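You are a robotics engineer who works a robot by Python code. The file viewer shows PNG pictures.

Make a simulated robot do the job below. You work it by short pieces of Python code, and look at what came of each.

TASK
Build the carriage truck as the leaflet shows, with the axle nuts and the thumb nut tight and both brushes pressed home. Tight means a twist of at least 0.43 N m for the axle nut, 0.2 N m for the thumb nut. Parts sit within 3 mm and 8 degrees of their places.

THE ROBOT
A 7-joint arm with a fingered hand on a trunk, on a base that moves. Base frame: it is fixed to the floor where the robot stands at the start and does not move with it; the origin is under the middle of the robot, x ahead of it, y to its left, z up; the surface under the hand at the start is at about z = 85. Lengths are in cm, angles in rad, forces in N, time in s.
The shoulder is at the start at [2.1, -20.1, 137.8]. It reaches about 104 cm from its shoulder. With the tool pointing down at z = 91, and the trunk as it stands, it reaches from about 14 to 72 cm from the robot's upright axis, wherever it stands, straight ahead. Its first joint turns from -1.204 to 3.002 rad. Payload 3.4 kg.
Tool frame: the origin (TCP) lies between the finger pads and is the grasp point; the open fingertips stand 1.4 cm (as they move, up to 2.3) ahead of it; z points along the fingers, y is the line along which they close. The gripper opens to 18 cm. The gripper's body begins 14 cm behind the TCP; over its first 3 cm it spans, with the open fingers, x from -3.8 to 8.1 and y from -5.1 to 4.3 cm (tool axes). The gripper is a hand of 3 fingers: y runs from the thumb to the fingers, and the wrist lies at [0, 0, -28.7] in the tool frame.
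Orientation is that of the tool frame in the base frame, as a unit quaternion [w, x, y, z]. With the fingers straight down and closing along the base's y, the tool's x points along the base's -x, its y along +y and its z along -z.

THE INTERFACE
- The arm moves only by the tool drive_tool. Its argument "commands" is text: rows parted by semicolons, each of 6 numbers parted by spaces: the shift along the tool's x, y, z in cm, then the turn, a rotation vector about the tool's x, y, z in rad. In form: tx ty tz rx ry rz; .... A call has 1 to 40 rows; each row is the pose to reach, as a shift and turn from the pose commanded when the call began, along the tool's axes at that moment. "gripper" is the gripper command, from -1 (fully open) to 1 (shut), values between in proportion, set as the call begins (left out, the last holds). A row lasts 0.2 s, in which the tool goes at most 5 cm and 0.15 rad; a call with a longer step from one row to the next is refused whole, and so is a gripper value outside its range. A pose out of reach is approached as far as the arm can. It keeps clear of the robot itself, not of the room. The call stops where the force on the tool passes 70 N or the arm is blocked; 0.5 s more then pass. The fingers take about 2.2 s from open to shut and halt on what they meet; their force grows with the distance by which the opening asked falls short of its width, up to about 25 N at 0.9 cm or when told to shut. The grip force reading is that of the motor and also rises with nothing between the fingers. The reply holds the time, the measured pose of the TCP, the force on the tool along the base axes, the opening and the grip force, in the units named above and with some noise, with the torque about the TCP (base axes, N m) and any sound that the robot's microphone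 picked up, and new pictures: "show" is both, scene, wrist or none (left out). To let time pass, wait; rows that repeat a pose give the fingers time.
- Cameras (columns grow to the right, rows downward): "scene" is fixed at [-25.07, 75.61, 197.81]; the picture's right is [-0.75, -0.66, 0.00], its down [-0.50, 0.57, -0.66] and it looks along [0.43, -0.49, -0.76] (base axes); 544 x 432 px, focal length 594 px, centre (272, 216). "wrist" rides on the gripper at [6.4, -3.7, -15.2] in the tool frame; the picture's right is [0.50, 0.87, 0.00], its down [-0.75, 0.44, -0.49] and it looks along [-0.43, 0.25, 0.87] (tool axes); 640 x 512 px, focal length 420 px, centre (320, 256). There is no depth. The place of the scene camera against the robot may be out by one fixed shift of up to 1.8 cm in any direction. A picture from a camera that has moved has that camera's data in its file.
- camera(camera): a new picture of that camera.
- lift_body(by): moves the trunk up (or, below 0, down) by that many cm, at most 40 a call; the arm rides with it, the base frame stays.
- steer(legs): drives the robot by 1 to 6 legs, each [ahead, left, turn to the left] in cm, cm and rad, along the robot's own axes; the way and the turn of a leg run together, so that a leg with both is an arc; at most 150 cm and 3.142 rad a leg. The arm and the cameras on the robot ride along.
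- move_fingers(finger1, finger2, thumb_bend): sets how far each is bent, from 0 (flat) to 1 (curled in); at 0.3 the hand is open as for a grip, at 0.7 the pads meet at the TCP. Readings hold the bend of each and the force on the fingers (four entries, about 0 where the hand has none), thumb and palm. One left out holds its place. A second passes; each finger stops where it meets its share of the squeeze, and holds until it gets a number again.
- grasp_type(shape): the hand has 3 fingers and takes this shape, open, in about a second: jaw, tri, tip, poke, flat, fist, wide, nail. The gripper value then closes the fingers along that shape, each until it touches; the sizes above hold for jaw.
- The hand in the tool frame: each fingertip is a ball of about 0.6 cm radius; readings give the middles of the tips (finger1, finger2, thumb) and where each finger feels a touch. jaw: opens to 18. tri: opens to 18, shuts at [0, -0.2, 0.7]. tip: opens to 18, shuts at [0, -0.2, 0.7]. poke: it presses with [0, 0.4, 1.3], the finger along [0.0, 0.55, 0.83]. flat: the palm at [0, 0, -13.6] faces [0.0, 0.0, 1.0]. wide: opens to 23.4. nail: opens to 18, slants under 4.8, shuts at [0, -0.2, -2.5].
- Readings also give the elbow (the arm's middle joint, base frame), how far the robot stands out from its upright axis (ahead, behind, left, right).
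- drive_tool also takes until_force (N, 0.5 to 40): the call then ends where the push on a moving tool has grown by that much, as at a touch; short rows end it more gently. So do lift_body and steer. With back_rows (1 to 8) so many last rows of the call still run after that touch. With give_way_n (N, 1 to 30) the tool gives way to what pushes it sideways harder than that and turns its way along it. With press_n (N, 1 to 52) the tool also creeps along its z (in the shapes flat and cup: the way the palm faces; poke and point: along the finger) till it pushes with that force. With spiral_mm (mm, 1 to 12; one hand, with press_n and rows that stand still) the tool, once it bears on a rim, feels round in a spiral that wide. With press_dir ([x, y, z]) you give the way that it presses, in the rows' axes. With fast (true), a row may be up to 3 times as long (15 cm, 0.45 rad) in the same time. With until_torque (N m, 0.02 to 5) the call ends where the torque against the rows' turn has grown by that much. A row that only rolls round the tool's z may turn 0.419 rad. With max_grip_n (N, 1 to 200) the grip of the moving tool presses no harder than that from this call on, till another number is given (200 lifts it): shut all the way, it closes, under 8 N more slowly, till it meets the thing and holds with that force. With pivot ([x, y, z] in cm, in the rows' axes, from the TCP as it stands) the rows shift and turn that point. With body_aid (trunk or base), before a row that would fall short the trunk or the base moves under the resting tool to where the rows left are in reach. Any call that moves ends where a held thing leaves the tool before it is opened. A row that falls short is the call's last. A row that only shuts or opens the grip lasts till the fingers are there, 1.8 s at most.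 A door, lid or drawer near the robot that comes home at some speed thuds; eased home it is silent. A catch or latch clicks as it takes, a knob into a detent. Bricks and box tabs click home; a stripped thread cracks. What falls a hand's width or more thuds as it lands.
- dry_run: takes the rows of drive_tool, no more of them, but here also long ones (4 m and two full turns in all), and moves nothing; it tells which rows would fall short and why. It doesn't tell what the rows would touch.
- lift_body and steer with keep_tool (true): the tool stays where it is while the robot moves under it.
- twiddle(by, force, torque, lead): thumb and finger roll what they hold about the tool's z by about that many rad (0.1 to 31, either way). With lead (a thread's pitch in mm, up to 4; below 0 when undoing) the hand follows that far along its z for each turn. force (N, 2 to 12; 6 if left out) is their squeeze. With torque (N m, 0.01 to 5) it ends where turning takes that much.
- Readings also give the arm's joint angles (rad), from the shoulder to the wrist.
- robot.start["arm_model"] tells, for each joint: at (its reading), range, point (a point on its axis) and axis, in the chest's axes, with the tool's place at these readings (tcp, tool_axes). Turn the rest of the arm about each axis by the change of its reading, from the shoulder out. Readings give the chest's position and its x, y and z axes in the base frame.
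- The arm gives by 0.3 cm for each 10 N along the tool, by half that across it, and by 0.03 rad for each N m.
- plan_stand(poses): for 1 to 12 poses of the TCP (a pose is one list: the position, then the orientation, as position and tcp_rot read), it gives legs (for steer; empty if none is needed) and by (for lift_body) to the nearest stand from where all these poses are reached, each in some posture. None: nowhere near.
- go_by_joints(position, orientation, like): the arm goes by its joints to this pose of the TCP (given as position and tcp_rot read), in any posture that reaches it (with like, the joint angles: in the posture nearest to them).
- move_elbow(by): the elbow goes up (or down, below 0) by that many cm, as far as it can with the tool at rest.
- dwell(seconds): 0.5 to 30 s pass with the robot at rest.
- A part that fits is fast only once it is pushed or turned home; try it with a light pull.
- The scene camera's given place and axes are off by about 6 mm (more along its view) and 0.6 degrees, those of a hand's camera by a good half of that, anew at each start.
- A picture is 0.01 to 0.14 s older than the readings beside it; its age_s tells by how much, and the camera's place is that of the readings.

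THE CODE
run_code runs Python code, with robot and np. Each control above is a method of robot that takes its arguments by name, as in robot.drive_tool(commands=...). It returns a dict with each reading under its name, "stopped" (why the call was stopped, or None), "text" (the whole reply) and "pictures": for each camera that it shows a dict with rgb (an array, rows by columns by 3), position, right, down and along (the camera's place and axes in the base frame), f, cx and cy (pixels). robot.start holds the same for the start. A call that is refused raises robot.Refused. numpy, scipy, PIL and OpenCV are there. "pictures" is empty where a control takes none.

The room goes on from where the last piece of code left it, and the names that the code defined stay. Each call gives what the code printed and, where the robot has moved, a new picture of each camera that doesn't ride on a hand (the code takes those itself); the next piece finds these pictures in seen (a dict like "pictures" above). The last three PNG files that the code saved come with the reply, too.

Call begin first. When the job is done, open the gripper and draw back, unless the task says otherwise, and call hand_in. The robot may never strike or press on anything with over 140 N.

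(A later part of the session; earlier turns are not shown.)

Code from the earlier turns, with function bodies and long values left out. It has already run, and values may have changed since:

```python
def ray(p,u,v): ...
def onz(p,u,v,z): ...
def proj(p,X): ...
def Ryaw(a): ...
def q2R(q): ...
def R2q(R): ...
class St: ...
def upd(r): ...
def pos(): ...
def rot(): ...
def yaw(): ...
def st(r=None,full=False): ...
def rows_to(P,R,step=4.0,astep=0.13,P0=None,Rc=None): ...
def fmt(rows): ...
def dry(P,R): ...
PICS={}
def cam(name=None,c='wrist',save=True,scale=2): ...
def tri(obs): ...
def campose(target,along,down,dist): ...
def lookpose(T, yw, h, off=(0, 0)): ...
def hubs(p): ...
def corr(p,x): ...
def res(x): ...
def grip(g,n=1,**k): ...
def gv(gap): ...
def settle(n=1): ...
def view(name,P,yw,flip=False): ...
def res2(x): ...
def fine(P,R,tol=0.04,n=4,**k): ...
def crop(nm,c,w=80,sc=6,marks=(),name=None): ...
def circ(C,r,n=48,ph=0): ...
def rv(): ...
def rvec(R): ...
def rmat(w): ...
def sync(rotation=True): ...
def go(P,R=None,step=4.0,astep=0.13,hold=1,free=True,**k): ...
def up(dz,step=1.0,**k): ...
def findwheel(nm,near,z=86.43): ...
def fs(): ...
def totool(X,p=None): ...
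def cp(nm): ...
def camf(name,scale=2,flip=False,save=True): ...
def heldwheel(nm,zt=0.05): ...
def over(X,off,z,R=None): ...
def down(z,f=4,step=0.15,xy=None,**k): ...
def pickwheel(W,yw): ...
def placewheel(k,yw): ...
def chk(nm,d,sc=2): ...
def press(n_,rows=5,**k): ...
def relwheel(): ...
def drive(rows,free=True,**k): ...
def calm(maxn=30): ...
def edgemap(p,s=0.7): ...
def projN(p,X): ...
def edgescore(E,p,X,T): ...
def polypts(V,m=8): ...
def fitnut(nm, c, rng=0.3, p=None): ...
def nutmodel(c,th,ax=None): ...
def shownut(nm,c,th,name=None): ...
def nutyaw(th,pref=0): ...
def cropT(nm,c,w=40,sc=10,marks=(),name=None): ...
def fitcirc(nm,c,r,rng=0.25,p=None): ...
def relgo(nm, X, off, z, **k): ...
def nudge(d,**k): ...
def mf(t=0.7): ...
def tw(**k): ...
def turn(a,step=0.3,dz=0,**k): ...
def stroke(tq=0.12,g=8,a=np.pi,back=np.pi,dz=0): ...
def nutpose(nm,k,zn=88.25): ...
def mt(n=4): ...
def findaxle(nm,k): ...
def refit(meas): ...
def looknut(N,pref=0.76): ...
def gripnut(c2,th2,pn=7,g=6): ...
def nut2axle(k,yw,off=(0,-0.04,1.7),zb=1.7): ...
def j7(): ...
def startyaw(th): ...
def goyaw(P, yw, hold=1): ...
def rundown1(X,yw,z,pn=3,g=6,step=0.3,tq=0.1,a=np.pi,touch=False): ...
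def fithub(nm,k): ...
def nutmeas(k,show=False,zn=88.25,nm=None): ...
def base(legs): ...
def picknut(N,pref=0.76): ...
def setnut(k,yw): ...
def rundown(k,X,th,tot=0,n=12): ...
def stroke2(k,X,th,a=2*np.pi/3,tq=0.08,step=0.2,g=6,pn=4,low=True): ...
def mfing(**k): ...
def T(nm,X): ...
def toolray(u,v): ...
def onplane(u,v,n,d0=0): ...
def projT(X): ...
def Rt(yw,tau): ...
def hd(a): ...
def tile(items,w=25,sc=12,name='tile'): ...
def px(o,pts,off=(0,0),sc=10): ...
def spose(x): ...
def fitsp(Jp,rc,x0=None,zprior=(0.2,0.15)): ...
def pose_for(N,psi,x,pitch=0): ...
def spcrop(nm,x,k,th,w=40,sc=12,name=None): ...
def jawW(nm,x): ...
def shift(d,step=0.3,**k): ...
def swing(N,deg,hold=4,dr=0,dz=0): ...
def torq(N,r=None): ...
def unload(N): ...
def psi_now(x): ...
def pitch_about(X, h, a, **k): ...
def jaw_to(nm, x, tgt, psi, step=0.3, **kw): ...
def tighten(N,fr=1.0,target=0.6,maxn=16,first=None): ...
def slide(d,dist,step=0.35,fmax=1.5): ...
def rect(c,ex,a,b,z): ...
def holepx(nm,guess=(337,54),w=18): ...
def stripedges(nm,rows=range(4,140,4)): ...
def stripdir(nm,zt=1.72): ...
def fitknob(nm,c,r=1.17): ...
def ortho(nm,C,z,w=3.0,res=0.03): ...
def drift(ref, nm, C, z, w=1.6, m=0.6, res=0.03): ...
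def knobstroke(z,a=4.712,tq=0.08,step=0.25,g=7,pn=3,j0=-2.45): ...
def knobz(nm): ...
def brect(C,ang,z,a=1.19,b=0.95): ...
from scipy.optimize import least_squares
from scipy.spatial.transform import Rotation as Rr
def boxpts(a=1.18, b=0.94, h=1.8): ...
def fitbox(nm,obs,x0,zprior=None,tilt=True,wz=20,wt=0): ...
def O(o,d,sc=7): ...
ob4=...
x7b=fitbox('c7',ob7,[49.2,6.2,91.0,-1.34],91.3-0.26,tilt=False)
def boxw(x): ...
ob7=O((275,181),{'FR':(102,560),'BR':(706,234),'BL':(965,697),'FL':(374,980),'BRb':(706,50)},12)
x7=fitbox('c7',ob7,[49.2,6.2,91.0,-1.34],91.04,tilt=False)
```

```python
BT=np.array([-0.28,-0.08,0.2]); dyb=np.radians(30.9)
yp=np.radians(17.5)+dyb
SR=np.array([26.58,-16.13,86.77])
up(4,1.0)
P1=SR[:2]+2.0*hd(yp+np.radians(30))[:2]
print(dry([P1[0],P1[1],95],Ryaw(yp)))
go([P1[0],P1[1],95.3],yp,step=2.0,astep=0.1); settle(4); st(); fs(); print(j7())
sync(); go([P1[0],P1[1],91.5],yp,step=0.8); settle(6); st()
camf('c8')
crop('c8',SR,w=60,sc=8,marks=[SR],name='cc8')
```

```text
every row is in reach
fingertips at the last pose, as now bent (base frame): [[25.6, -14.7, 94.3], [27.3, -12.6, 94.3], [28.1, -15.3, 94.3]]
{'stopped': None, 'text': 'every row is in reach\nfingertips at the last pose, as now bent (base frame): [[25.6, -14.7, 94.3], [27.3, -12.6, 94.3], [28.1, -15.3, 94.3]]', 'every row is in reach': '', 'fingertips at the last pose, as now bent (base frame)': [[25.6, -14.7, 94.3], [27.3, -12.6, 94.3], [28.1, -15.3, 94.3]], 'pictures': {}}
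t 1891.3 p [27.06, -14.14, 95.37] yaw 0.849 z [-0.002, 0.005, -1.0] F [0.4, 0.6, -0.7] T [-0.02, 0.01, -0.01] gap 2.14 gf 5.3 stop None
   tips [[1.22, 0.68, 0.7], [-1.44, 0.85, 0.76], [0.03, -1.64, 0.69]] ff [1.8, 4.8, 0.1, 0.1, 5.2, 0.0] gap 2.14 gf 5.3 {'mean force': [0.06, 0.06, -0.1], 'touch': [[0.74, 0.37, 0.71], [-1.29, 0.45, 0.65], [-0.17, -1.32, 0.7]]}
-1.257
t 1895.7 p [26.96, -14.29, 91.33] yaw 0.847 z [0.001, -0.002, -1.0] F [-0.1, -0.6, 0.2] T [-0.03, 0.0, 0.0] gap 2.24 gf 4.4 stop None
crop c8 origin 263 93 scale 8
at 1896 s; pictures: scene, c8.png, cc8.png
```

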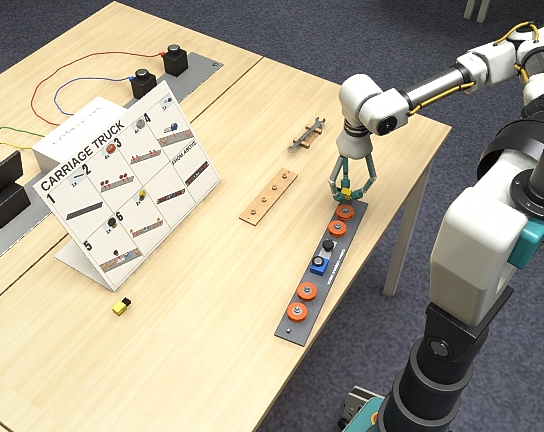

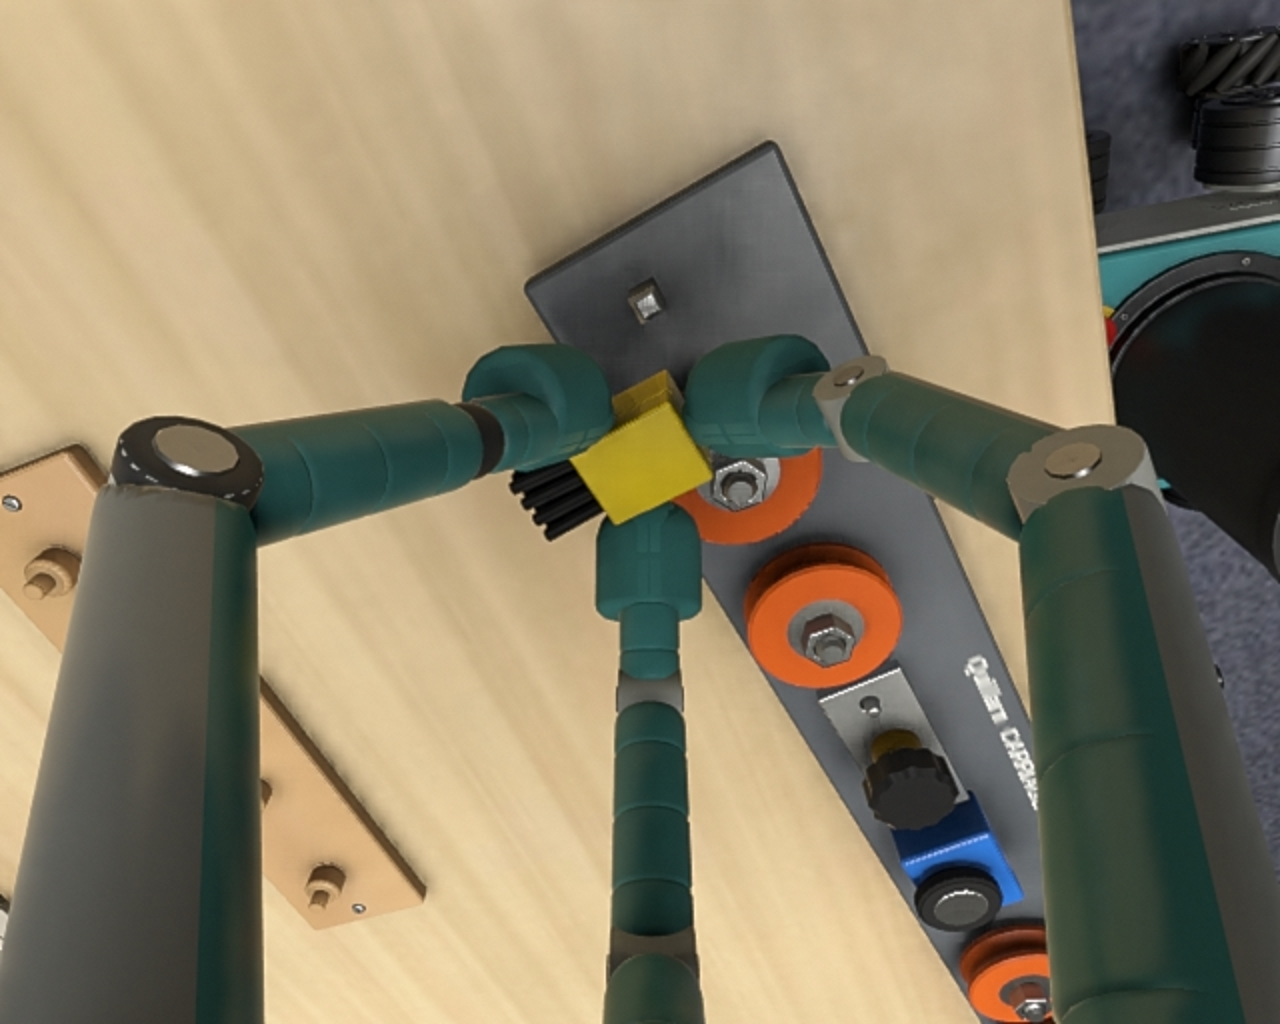

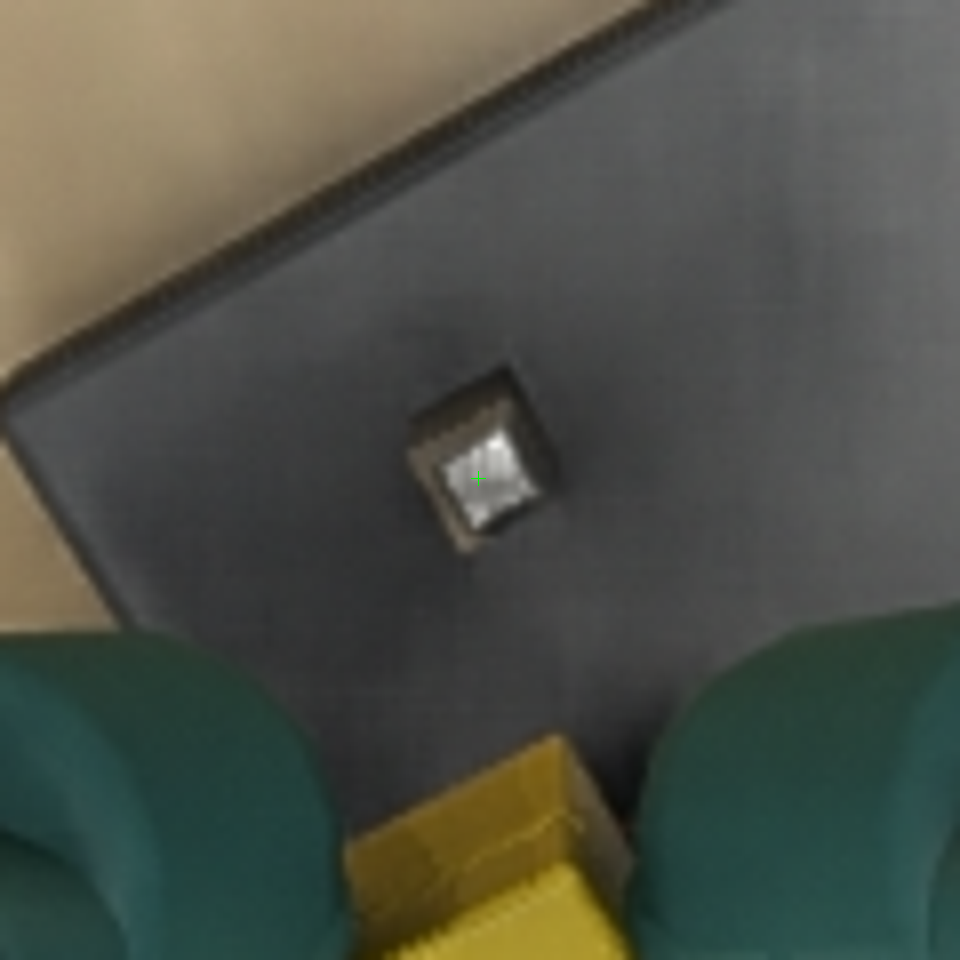

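```python
S8=onz(cp('c8'),263+489/8,93+479/8,86.77); print(S8)
a=onz(cp('c8'),527/2,288/2,85.7); b=onz(cp('c8'),772/2,143/2,85.7); c=onz(cp('c8'),1022/2,712/2,85.7)
print(a,b,np.degrees(np.arctan2(*(a-b)[1::-1])),np.degrees(np.arctan2(*(c-b)[1::-1])))
sync()
P1=S8[:2]+1.6*hd(yp+np.radians(30))[:2]
go([P1[0],P1[1],89.6],yp,step=0.4,until_force=3); settle(8); st(); fs()
camf('c9',save=False)
crop('c9',(322,205),w=65,sc=8,marks=[S8],name='cc9')
```

```text
[ 26.52 -16.12  86.77]
[ 29.45 -16.86  85.7 ] [ 23.05 -18.95  85.7 ] 18.05446241099623 107.43400065235184
t 1901.3 p [26.61, -14.64, 89.63] yaw 0.847 z [0.001, -0.002, -1.0] F [-0.1, 0.8, 0.2] T [-0.02, -0.01, 0.01] gap 2.26 gf 4.9 stop None
   tips [[1.22, 0.68, 0.7], [-1.5, 0.77, 0.58], [0.0, -1.58, 0.62]] ff [1.8, 5.1, 0.0, 0.0, 5.1, 0.0] gap 2.26 gf 4.9 {'mean force': [0.02, -0.02, -0.12], 'touch': [[0.82, 0.45, 0.7], [-1.28, 0.44, 0.62], [-0.24, -1.33, 0.62]]}
crop c9 origin 257 140 scale 8
at 1901 s; pictures: scene, cc9.png
```

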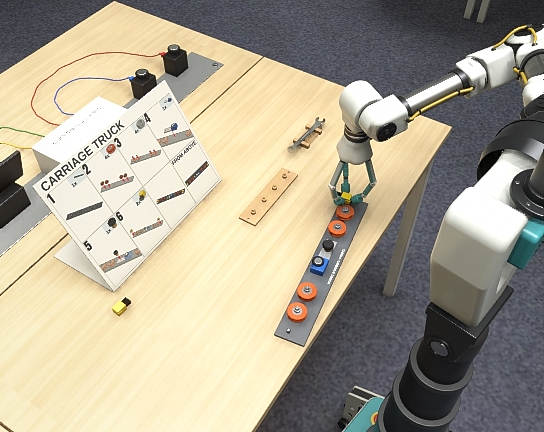

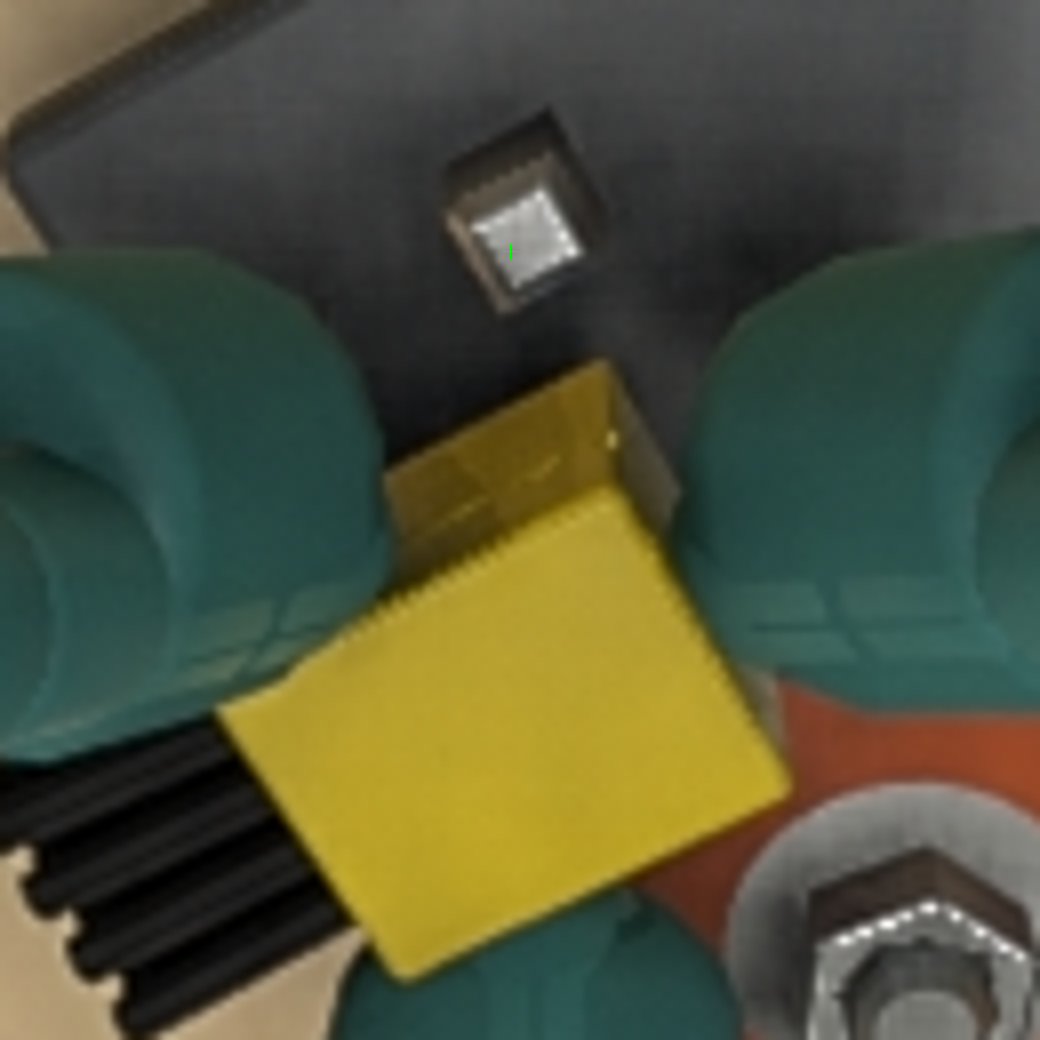

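```python
p9=cp('c9')
ob9=O((257,140),{'FR':(214,712),'BR':(615,484),'BL':(796,792),'FL':(404,987),'BRb':(606,357)},8)
zt=PICS['c9']['tcp'][2]
print(PICS['c9']['tcp'],PICS['c9']['eP'])
for zp in (None,zt-0.2):
    x9=fitbox('c9',ob9,[26.6,-14.6,89.4,0.3],zp); 
    W=boxw(x9); bot=np.mean([W[k] for k in W if k.endswith('b')],0); print('  top T',T('c9',x9[:3]),'bot',bot)
pt=px((257,140),[(470,228),(545,183),(586,250),(515,288)],(0,0),8)
Q=np.array([onz(p9,u,v,86.77) for u,v in pt]); S9=Q.mean(0); print(S9,[np.degrees(np.arctan2(*(Q[i]-Q[(i+1)%4])[1::-1])).round(1) for i in range(4)],[np.linalg.norm(Q[i]-Q[(i+1)%4]).round(2) for i in range(4)])
pb=px((257,140),[(443,163),(548,105)],(0,0),8); Qb=np.array([onz(p9,u,v,85.7) for u,v in pb]); print(Qb,np.linalg.norm(Qb[0]-Qb[1]), Qb.mean(0)+np.linalg.norm(Qb[0]-Qb[1])/2*hd(np.radians(107.5)))
print('shift',S9-bot)
for i in range(4):
    settle(2); st()
```

```text
[ 26.61 -14.64  89.63] [ 26.66 -14.59  89.65]
c9 C [ 26.87 -14.51  89.66] hdg 18.9 tilt deg [-0.1 -0.1] rms 0.38
  top T [-0.2  -0.1  -0.02] bot [ 26.87 -14.51  87.86]
c9 C [ 26.89 -14.41  89.44] hdg 18.9 tilt deg [-0.1 -0.1] rms 0.49
  top T [-0.28 -0.05  0.2 ] bot [ 26.89 -14.41  87.64]
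[ 26.4  -16.17  86.77] [np.float64(20.0), np.float64(-70.5), np.float64(-162.5), np.float64(114.3)] [np.float64(0.49), np.float64(0.45), np.float64(0.45), np.float64(0.43)]
[[ 26.87 -16.37  85.7 ]
 [ 26.2  -16.58  85.7 ]] 0.6990359539925488 [ 26.43 -16.14  85.7 ]
shift [-0.49 -1.76 -0.87]
t 1902.3 p [26.61, -14.64, 89.63] yaw 0.847 z [0.001, -0.002, -1.0] F [0.7, -0.3, -0.5] T [0.0, -0.03, 0.0] gap 2.26 gf 5.0 stop None
t 1903.3 p [26.61, -14.64, 89.63] yaw 0.847 z [0.001, -0.002, -1.0] F [-0.1, 0.3, 0.8] T [0.01, 0.02, 0.0] gap 2.35 gf 4.5 stop None
t 1904.3 p [26.61, -14.64, 89.63] yaw 0.847 z [0.001, -0.002, -1.0] F [0.1, -0.1, -0.1] T [-0.02, -0.01, -0.02] gap 2.35 gf 4.8 stop None
t 1905.3 p [26.61, -14.64, 89.63] yaw 0.847 z [0.001, -0.002, -1.0] F [0.3, -0.6, 0.2] T [0.04, -0.03, 0.0] gap 2.35 gf 4.9 stop None
at 1905 s; pictures: scene
```

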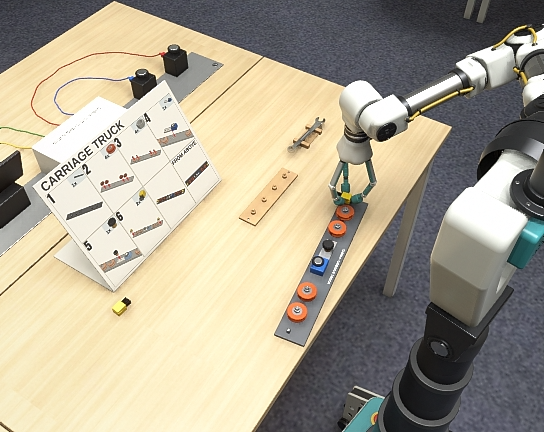

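```python
turn(-0.02); print(yaw())
shift([-0.48,-1.74,-0.45],step=0.3,hold=3); settle(4); st()
camf('c10')
# plate corners as reference
def pcs(nm,guess):
    return [proj(cp(nm),g) for g in guess]
cA=np.array([29.35,-16.9,85.7]); cB=np.array([22.95,-19.0,85.7])
for C in (cA,cB): print(drift('c9','c10',C,85.7,w=1.0,m=0.5))
tile([('c9',proj(cp('c9'),cA)[:2]),('c10',proj(cp('c10'),cA)[:2]),('c9',proj(cp('c9'),cB)[:2]),('c10',proj(cp('c10'),cB)[:2])],w=16,sc=10)
```

```text
0.8620232318384691
t 1909.9 p [26.18, -16.32, 89.26] yaw 0.866 z [-0.001, 0.002, -1.0] F [-0.8, 0.3, -0.4] T [-0.01, -0.03, 0.01] gap 2.35 gf 4.6 stop None
(array([-0.46,  0.26,  0.  ]), np.float32(0.07584463))
(array([ 0.01, -0.01,  0.  ]), np.float32(0.9668791))
c9 241 143 10
c10 241 181 10
c9 373 66 10
c10 370 112 10
at 1910 s; pictures: scene, c10.png, tile.png
```

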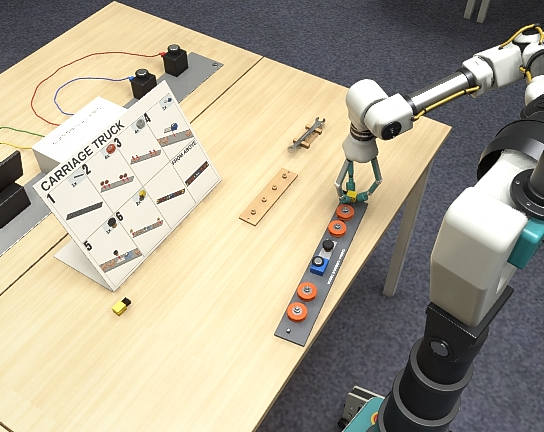

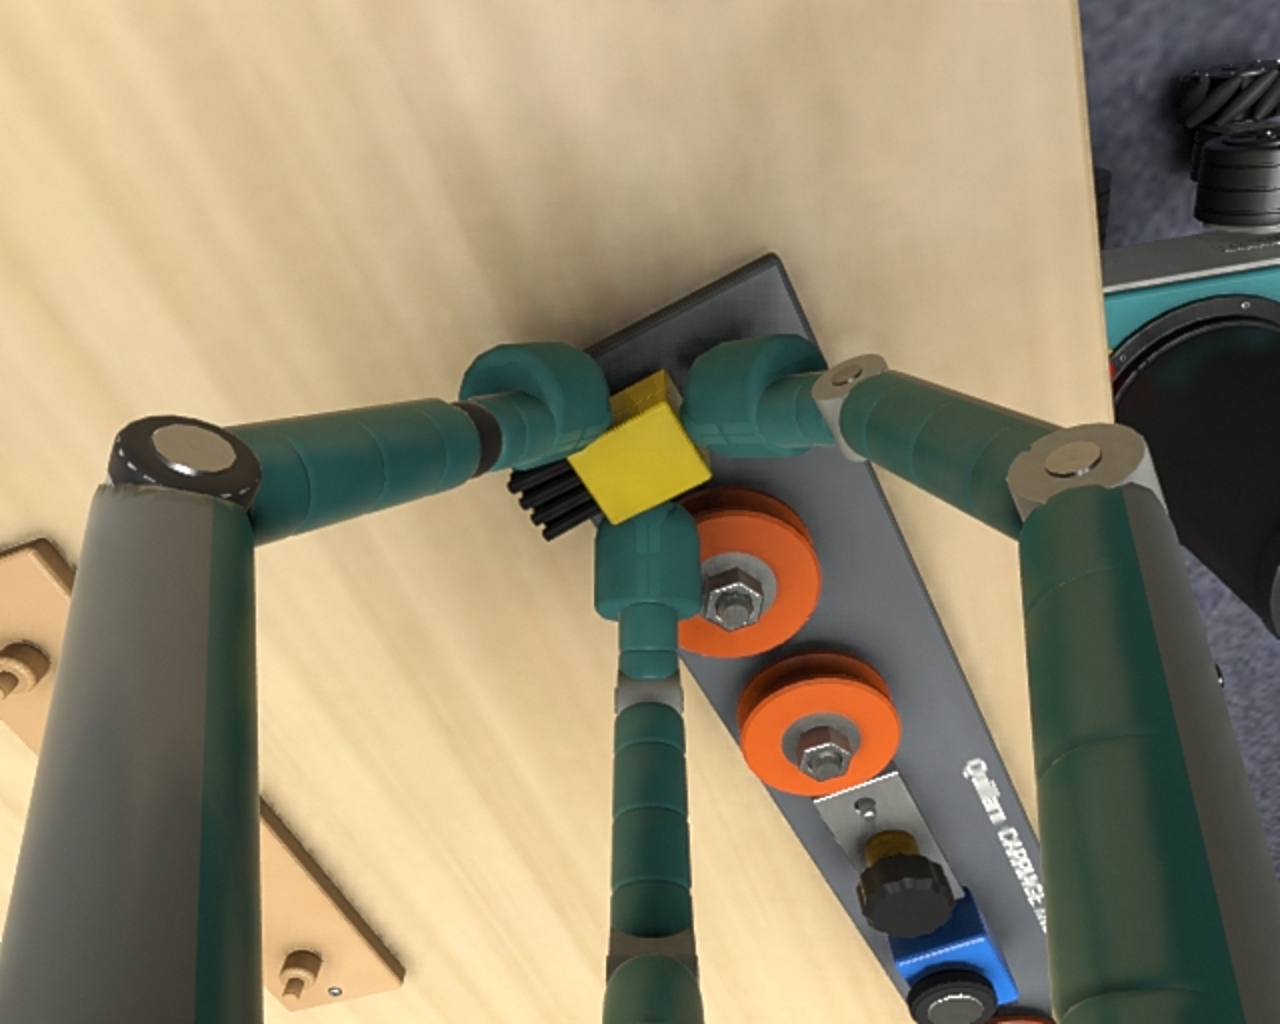

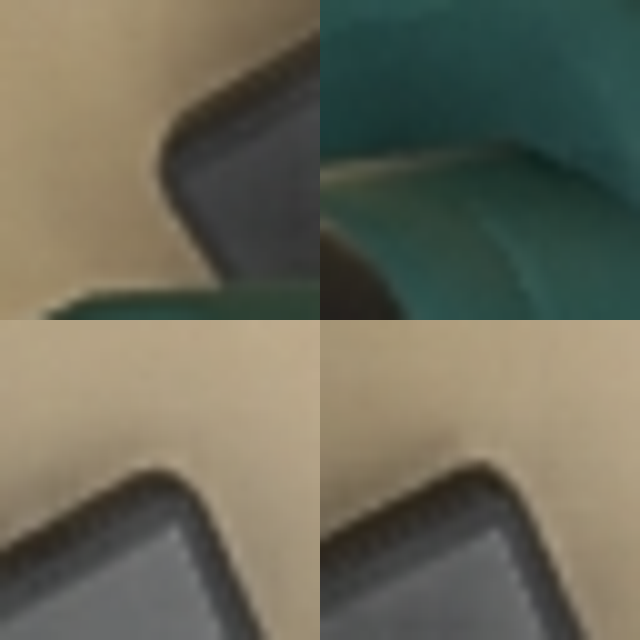

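```python
turn(0.04); settle(4); st()
camf('c11',save=False)
def Wd(nm,t): return PICS[nm]['eP']+PICS[nm]['eR']@np.array(t)
bt=T('c9',bot); print(bt, Wd('c9',bt))
d,sc_=drift('c9','c11',cB,85.7,w=1.0,m=0.5); print(d,sc_)
print('err',(S9+d-Wd('c11',bt)).round(3))
```

```text
t 1912.5 p [26.21, -16.35, 89.23] yaw 0.827 z [0.0, 0.0, -1.0] F [1.3, -0.7, 0.2] T [-0.02, 0.02, 0.02] gap 2.3 gf 4.6 stop None
[-0.28 -0.05  2.  ] [ 26.88 -14.41  87.65]
[-0.1   0.04  0.  ] 0.96149683
err [-0.05 -0.01 -0.44]
at 1913 s; pictures: scene
```

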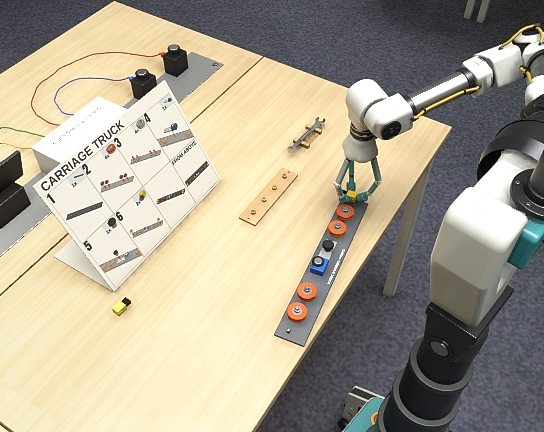

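```python
PICS['tmp']=dict(PICS['c9']); PICS['tmp']['eP']=PICS['c9']['eP']+np.array([0.2,0,0]); PICS['tmp']['position']=np.array(PICS['c9']['position'])+np.array([0.2,0,0])
print(drift('c9','tmp',cB,85.7,w=1.0,m=0.5))
r=shift([-0.04,0,-0.2],step=0.1,hold=3); print(pos(),r['mean force'])
for i in range(10):
    r=shift([0,0,-0.1],step=0.1,hold=3); f=np.array(r['mean force']); print(pos().round(2),f,r['finger forces'],r.get('touch'))
    if np.linalg.norm(f)>1.3: break
```

```text
(array([0.2 , 0.01, 0.  ]), np.float32(0.9837316))
[ 26.25 -16.37  88.94] [-0.03, 0.17, -0.09]
[ 26.34 -16.4   88.91] [ 0.18 -0.01 -0.37] [1.9, 5.1, 0.0, 0.0, 5.2, 0.0] [[0.71, 0.35, 0.68], [-1.37, 0.39, 0.61], [-0.23, -1.3, 0.55]]
[ 26.34 -16.4   88.91] [0.17 0.19 0.1 ] [1.9, 5.1, 0.0, 0.0, 5.2, 0.0] [[0.85, 0.42, 0.72], [-1.3, 0.45, 0.6], [-0.25, -1.26, 0.73]]
[ 26.27 -16.35  88.68] [-0.35 -0.05 -0.28] [2.0, 5.1, 0.1, 0.1, 5.2, 0.0] [[0.79, 0.35, 0.73], [-1.29, 0.37, 0.63], [-0.21, -1.34, 0.59]]
[ 26.27 -16.23  88.64] [-0.1   0.05  0.07] [2.0, 5.2, 0.0, 0.0, 5.2, 0.0] [[0.76, 0.37, 0.64], [-1.32, 0.4, 0.64], [-0.15, -1.32, 0.69]]
[ 26.26 -16.28  88.61] [ 0.13 -0.15  0.09] [2.0, 5.1, 0.0, 0.0, 5.2, 0.0] [[0.84, 0.4, 0.66], [-1.21, 0.46, 0.63], [-0.22, -1.33, 0.58]]
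[ 26.28 -16.31  88.58] [-0.17  0.22 -0.12] [2.3, 4.5, 0.0, 0.0, 4.6, 0.0] [[0.79, 0.35, 0.71], [-1.31, 0.41, 0.72], [-0.16, -1.3, 0.68]]
[ 26.15 -16.33  88.37] [-0.46  0.66  0.46] [2.5, 4.8, 0.0, 0.0, 4.6, 0.0] [[0.85, 0.31, 0.69], [-1.31, 0.37, 0.69], [-0.22, -1.3, 0.7]]
[ 26.38 -16.39  88.25] [ 0.31  0.18 -0.16] [2.1, 4.7, 0.0, 0.0, 4.9, 0.0] [[0.77, 0.42, 0.75], [-1.3, 0.35, 0.74], [-0.21, -1.29, 0.7]]
[ 26.4  -16.42  88.22] [-0.09 -0.45 -0.19] [2.0, 4.9, 0.0, 0.1, 4.9, 0.0] [[0.74, 0.39, 0.6], [-1.33, 0.39, 0.71], [-0.21, -1.29, 0.71]]
[ 26.33 -16.29  88.04] [-0.42  0.34  0.07] [2.2, 4.9, 0.1, 0.0, 4.8, 0.0] [[0.86, 0.38, 0.67], [-1.23, 0.45, 0.67], [-0.22, -1.28, 0.67]]
at 1923 s; pictures: scene
```

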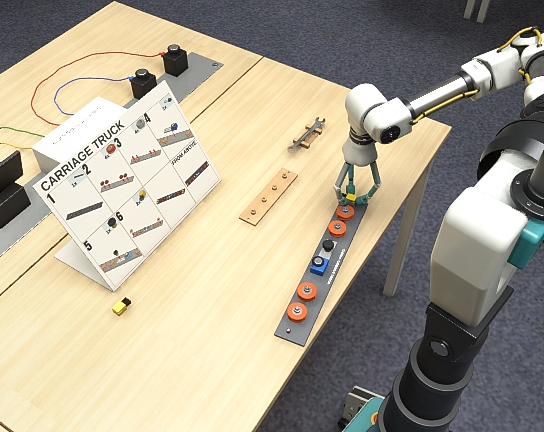

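```python
camf('c12')
for i in range(6):
    r=shift([0,0,-0.08],step=0.1,hold=3); f=np.array(r['mean force']); print(pos().round(2),f,r['finger forces'],r.get('touch'),r['wrist_torque'],r.get('sound'))
    if np.linalg.norm(f)>1.5: break
print(r['text'])
camf('c13',save=False)
crop('c13',(322,235),w=65,sc=8,name='cc13')
```

```text
[ 26.39 -16.3   87.94] [-0.62  0.4   0.35] [2.2, 5.2, 0.0, 0.0, 4.8, 0.0] [[0.78, 0.33, 0.71], [-1.28, 0.43, 0.68], [-0.16, -1.32, 0.78]] [0.04, 0.02, -0.01] None
[ 26.39 -16.31  87.94] [-0.31  0.31  0.21] [2.2, 5.2, 0.1, 0.0, 4.7, 0.0] [[0.81, 0.42, 0.67], [-1.29, 0.41, 0.68], [-0.15, -1.27, 0.63]] [0.06, 0.01, 0.0] None
[ 26.27 -16.43  87.86] [-0.69  0.7   0.67] [2.3, 5.5, 0.0, 0.0, 4.8, 0.1] [[0.81, 0.38, 0.72], [-1.34, 0.42, 0.67], [-0.2, -1.32, 0.75]] [-0.01, -0.04, 0.01] None
[ 26.32 -16.34  87.91] [-1.33  0.13  1.18] [2.7, 5.9, 0.1, 0.0, 5.9, 0.0] [[0.75, 0.48, 0.71], [-1.28, 0.48, 0.71], [-0.15, -1.17, 0.57]] [0.01, 0.04, -0.01] None
time: 1926.9
position: [26.32, -16.34, 87.91]
tcp_rot: [0.0, -0.402, 0.916, 0.001]
wrist_force: [-1.1, 0.7, 1.3]
mean force: [-1.33, 0.13, 1.18]
wrist_torque: [0.01, 0.04, -0.01]
finger_gap: 2.25
finger_force: 4.9
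shape: jaw
bend: [0.67, 0.65, 0.65]
finger forces: [2.7, 5.9, 0.1, 0.0, 5.9, 0.0]
fingertips: [[1.13, 0.68, 0.73], [-1.48, 0.85, 0.67], [0.05, -1.52, 0.62]]
touch: [[0.75, 0.48, 0.71], [-1.28, 0.48, 0.71], [-0.15, -1.17, 0.57]]
joint angles: [1.023, 1.141, -1.573, 2.203, 1.075, -1.314, -1.281]
elbow: [2.61, -42.06, 127.18]
joints allow a turn about the tool's z of: [4.363, -1.745]
trunk travel left (down, up): [-47.6, 6.6]
robot x, y, heading: [-15.11, 11.81, -0.01]
stands out: [47.3, 28.2, 26.0, 61.4]
chest position: [-14.52, 11.08, 137.14]
chest axes: [[0.9999, -0.0115, -0.004], [0.0115, 0.9999, 0.0049], [0.004, -0.0049, 1.0]]
crop c13 origin 257 170 scale 8
at 1927 s; pictures: scene, c12.png, cc13.png
```

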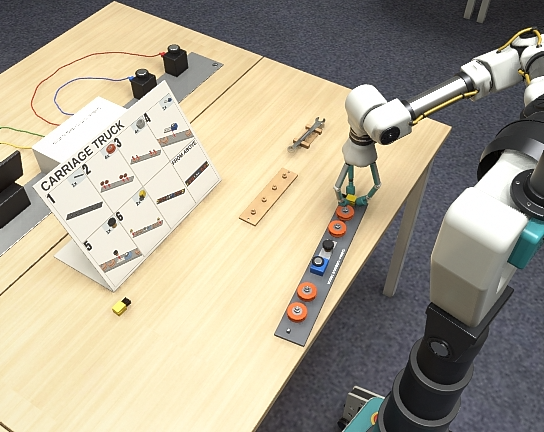

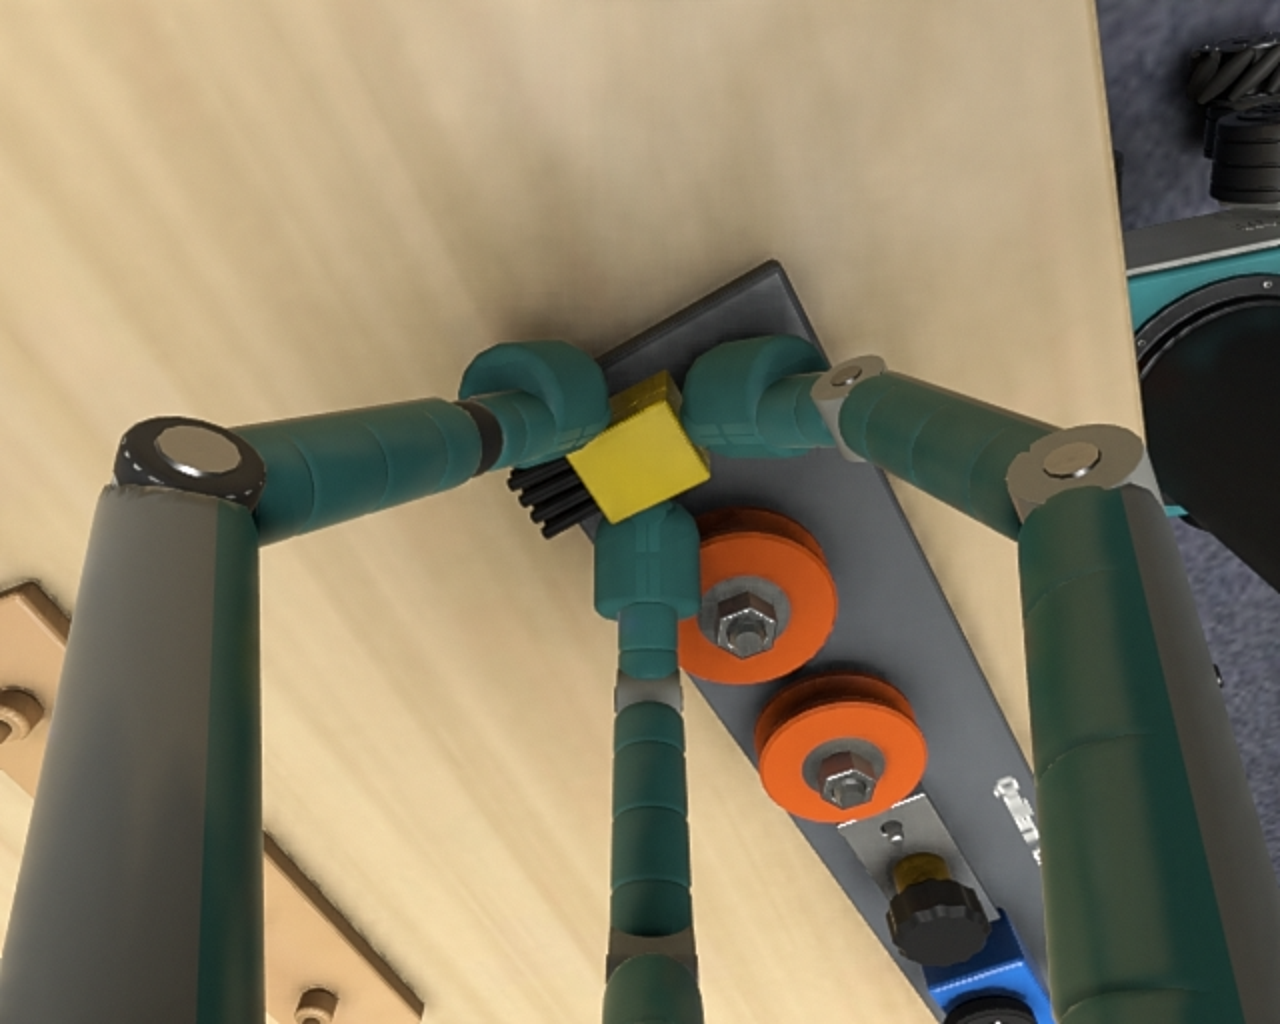

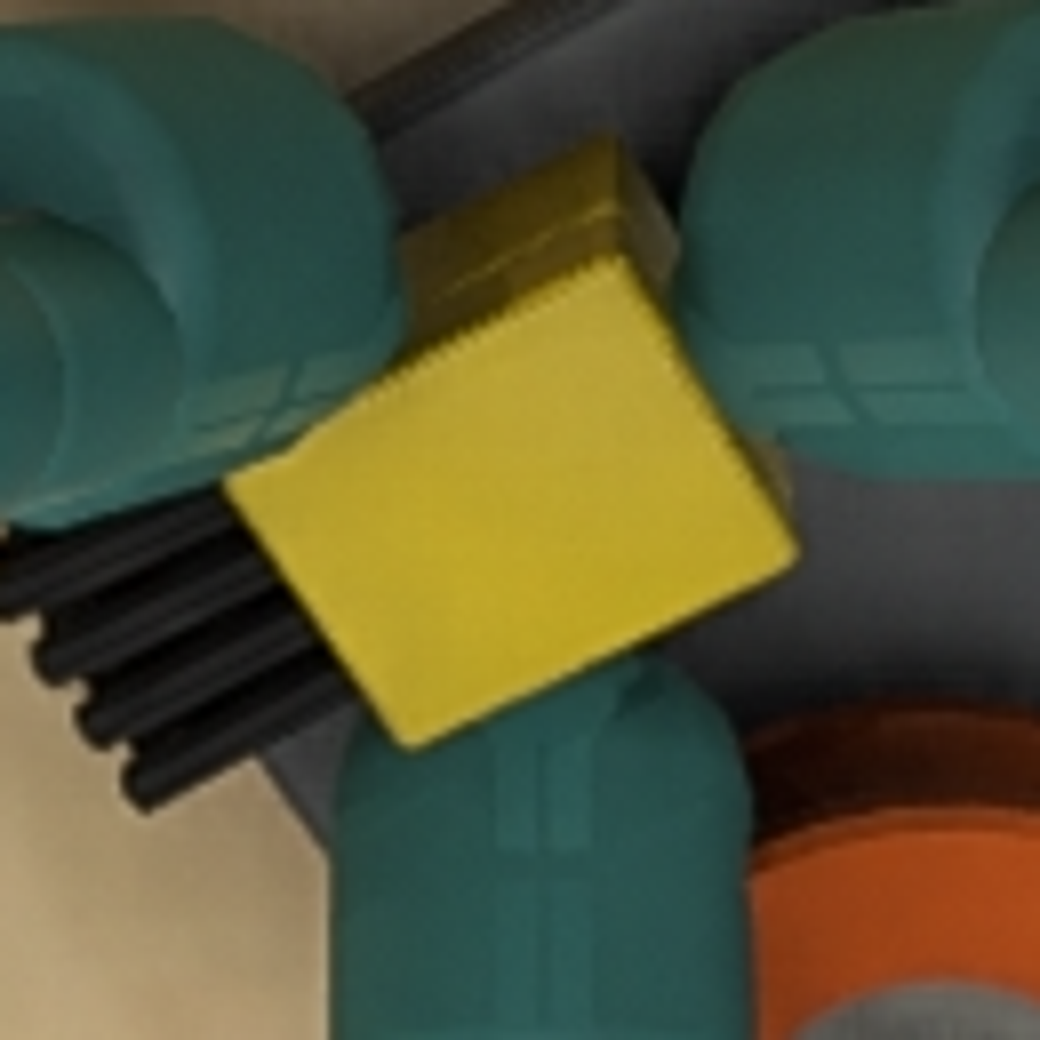

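```python
r=shift([-0.08,0,0.03],step=0.1,hold=3); print(r['mean force'])
r=grip(gv(3.0),n=4); settle(2); st(); fs()
up(0.8,0.2); settle(2); st(); fs()
up(2.2,0.5); settle(3); st(); fs()
camf('c14',save=False)
crop('c14',(26.45,-16.15,87.5),w=55,sc=9,marks=list(brect((26.42,-16.16),np.radians(17.7),87.5,1.18,0.94))+list(brect((26.42,-16.16),np.radians(17.7),85.7,1.18,0.94)),name='cc14')
```

```text
[0.39, -0.01, 0.72]
t 1930.6 p [26.14, -16.36, 87.81] yaw 0.827 z [-0.001, 0.002, -1.0] F [0.2, -0.6, 1.0] T [0.05, -0.01, -0.02] gap 2.79 gf 0.1 stop None
   tips [[1.51, 0.85, 0.7], [-1.82, 0.92, 0.58], [-0.04, -1.91, 0.64]] ff [0.0, 0.6, 0.0, 0.0, 0.0, 0.1] gap 2.79 gf 0.1 {'mean force': [0.22, -0.54, 0.31], 'touch': [None, [-2.42, 1.85, 0.32], None]}
t 1933.0 p [26.15, -16.38, 88.54] yaw 0.827 z [0.0, 0.0, -1.0] F [0.6, -0.3, 0.3] T [0.02, -0.01, 0.01] gap 2.95 gf 0.2 stop None
   tips [[1.85, 0.97, 0.71], [-1.83, 1.0, 0.63], [0.05, -2.09, 0.85]] ff [0.1, 0.1, 0.1, 0.0, 0.0, 0.0] gap 2.95 gf 0.2 {'mean force': [0.21, 0.02, -0.03]}
t 1936.0 p [26.19, -16.37, 90.83] yaw 0.827 z [0.0, 0.0, -1.0] F [-0.1, 0.3, 1.5] T [0.03, 0.01, 0.01] gap 2.95 gf 0.1 stop None
   tips [[1.85, 0.97, 0.71], [-1.83, 1.0, 0.63], [0.05, -2.09, 0.85]] ff [0.1, 0.0, 0.0, 0.0, 0.1, 0.0] gap 2.95 gf 0.1 {'mean force': [-0.19, 0.0, -0.11]}
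crop c14 origin 265 149 scale 9
at 1936 s; pictures: scene, cc14.png
```

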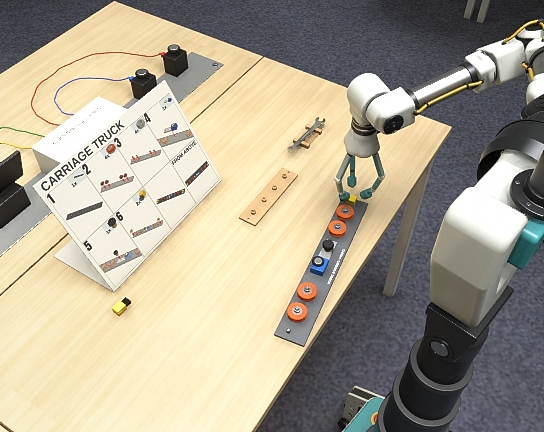

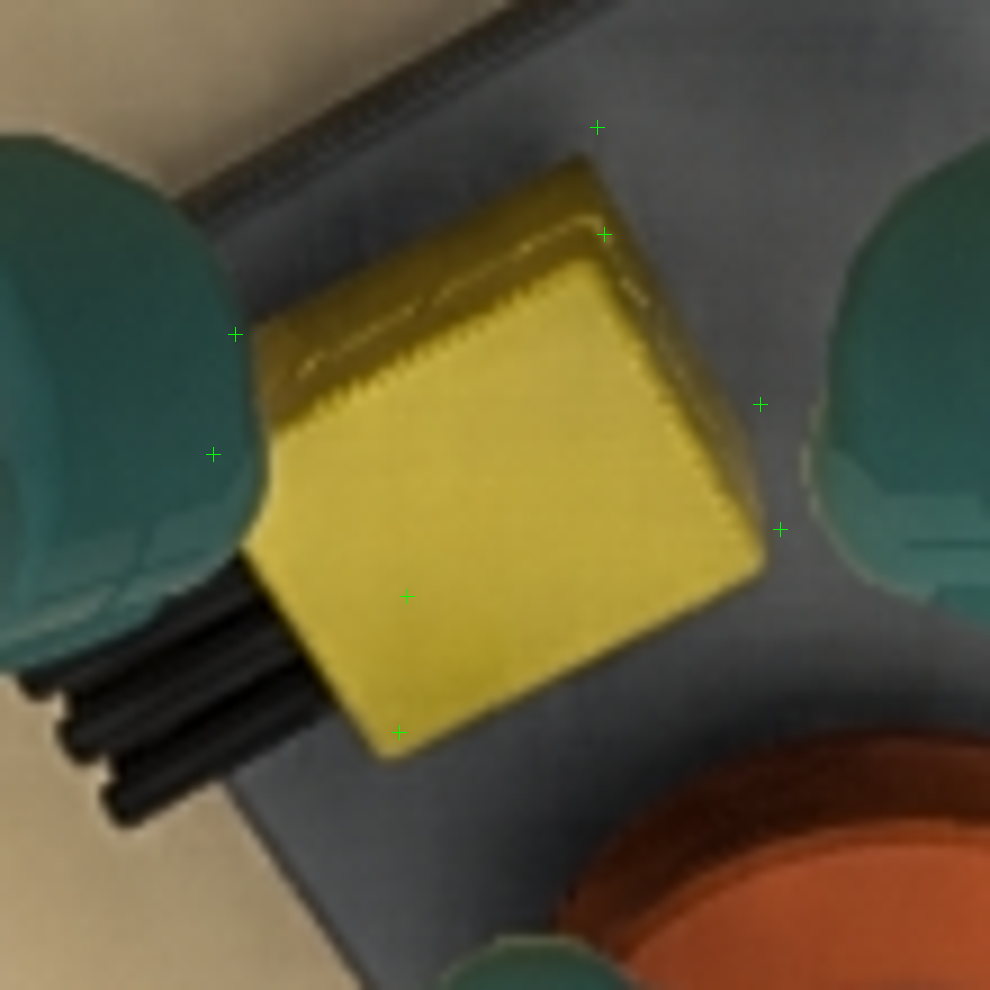

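```python
ob=O((265,149),{'BR':(588,257),'BL':(768,563),'FL':(383,768),'BRb':(582,150)},9)
x14=fitbox('c14',ob,[26.4,-16.1,87.7,0.3],87.65,tilt=False)
print(drift('c9','c14',cB,85.7,w=1.0,m=0.5), PICS['c14']['eP'])
r=grip(1.0,n=6,max_grip_n=20); settle(2); st(); fs()
d=x14[:2]-PICS['c14']['eP'][:2]; print(d)
shift([d[0],d[1],-1.2],step=0.4,hold=3); st()
camf('c15',save=False)
crop('c15',(322,225),w=55,sc=9,name='cc15')
for i in range(12):
    r=shift([0,0,-0.1],step=0.1,hold=3); f=np.array(r['mean force']); print(pos().round(2),f,r['finger forces'],r.get('touch'))
    if f[2]>1.0: break
```

```text
c14 C [ 26.52 -16.08  87.66] hdg 17.9 tilt deg [0. 0.] rms 0.38
(array([0.14, 0.04, 0.  ]), np.float32(0.9637269)) [ 26.2  -16.31  90.78]
t 1939.2 p [26.19, -16.37, 90.83] yaw 0.827 z [0.0, 0.0, -1.0] F [0.2, -0.2, 0.1] T [-0.04, 0.0, -0.01] gap 0.0 gf 19.6 stop None
   tips [[0.47, 0.48, 0.62], [-0.38, 0.41, 0.68], [-0.06, -0.28, 0.56]] ff [0.0, 0.0, 0.1, 0.0, 0.0, 0.0] gap 0.0 gf 19.6 {'mean force': [0.0, 0.07, -0.05]}
[0.32 0.22]
t 1940.7 p [26.42, -16.04, 89.55] yaw 0.827 z [-0.001, 0.002, -1.0] F [0.2, -0.5, 0.1] T [0.01, 0.03, 0.02] gap 0.0 gf 20.6 stop None
crop c15 origin 267 170 scale 9
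[ 26.58 -16.12  89.52] [ 0.09 -0.18 -0.15] [0.0, 0.0, 0.1, 0.0, 0.0, 0.1] None
[ 26.48 -16.2   89.35] [0.04 0.02 0.41] [0.0, 0.0, 0.0, 0.1, 0.1, 0.1] None
[ 26.45 -16.16  89.23] [ 0.08 -0.08 -0.06] [0.1, 0.1, 0.0, 0.1, 0.0, 0.1] None
[ 26.3  -16.09  89.09] [0.33 0.28 0.2 ] [0.0, 0.1, 0.1, 0.0, 0.1, 0.0] None
[ 26.47 -16.06  88.99] [0.33 0.31 0.04] [0.1, 0.1, 0.0, 0.1, 0.0, 0.0] None
[ 26.46 -16.02  88.95] [ 0.25 -0.05  2.01] [0.1, 0.1, 0.0, 0.0, 0.0, 0.0] None
at 1946 s; pictures: scene, cc15.png
```

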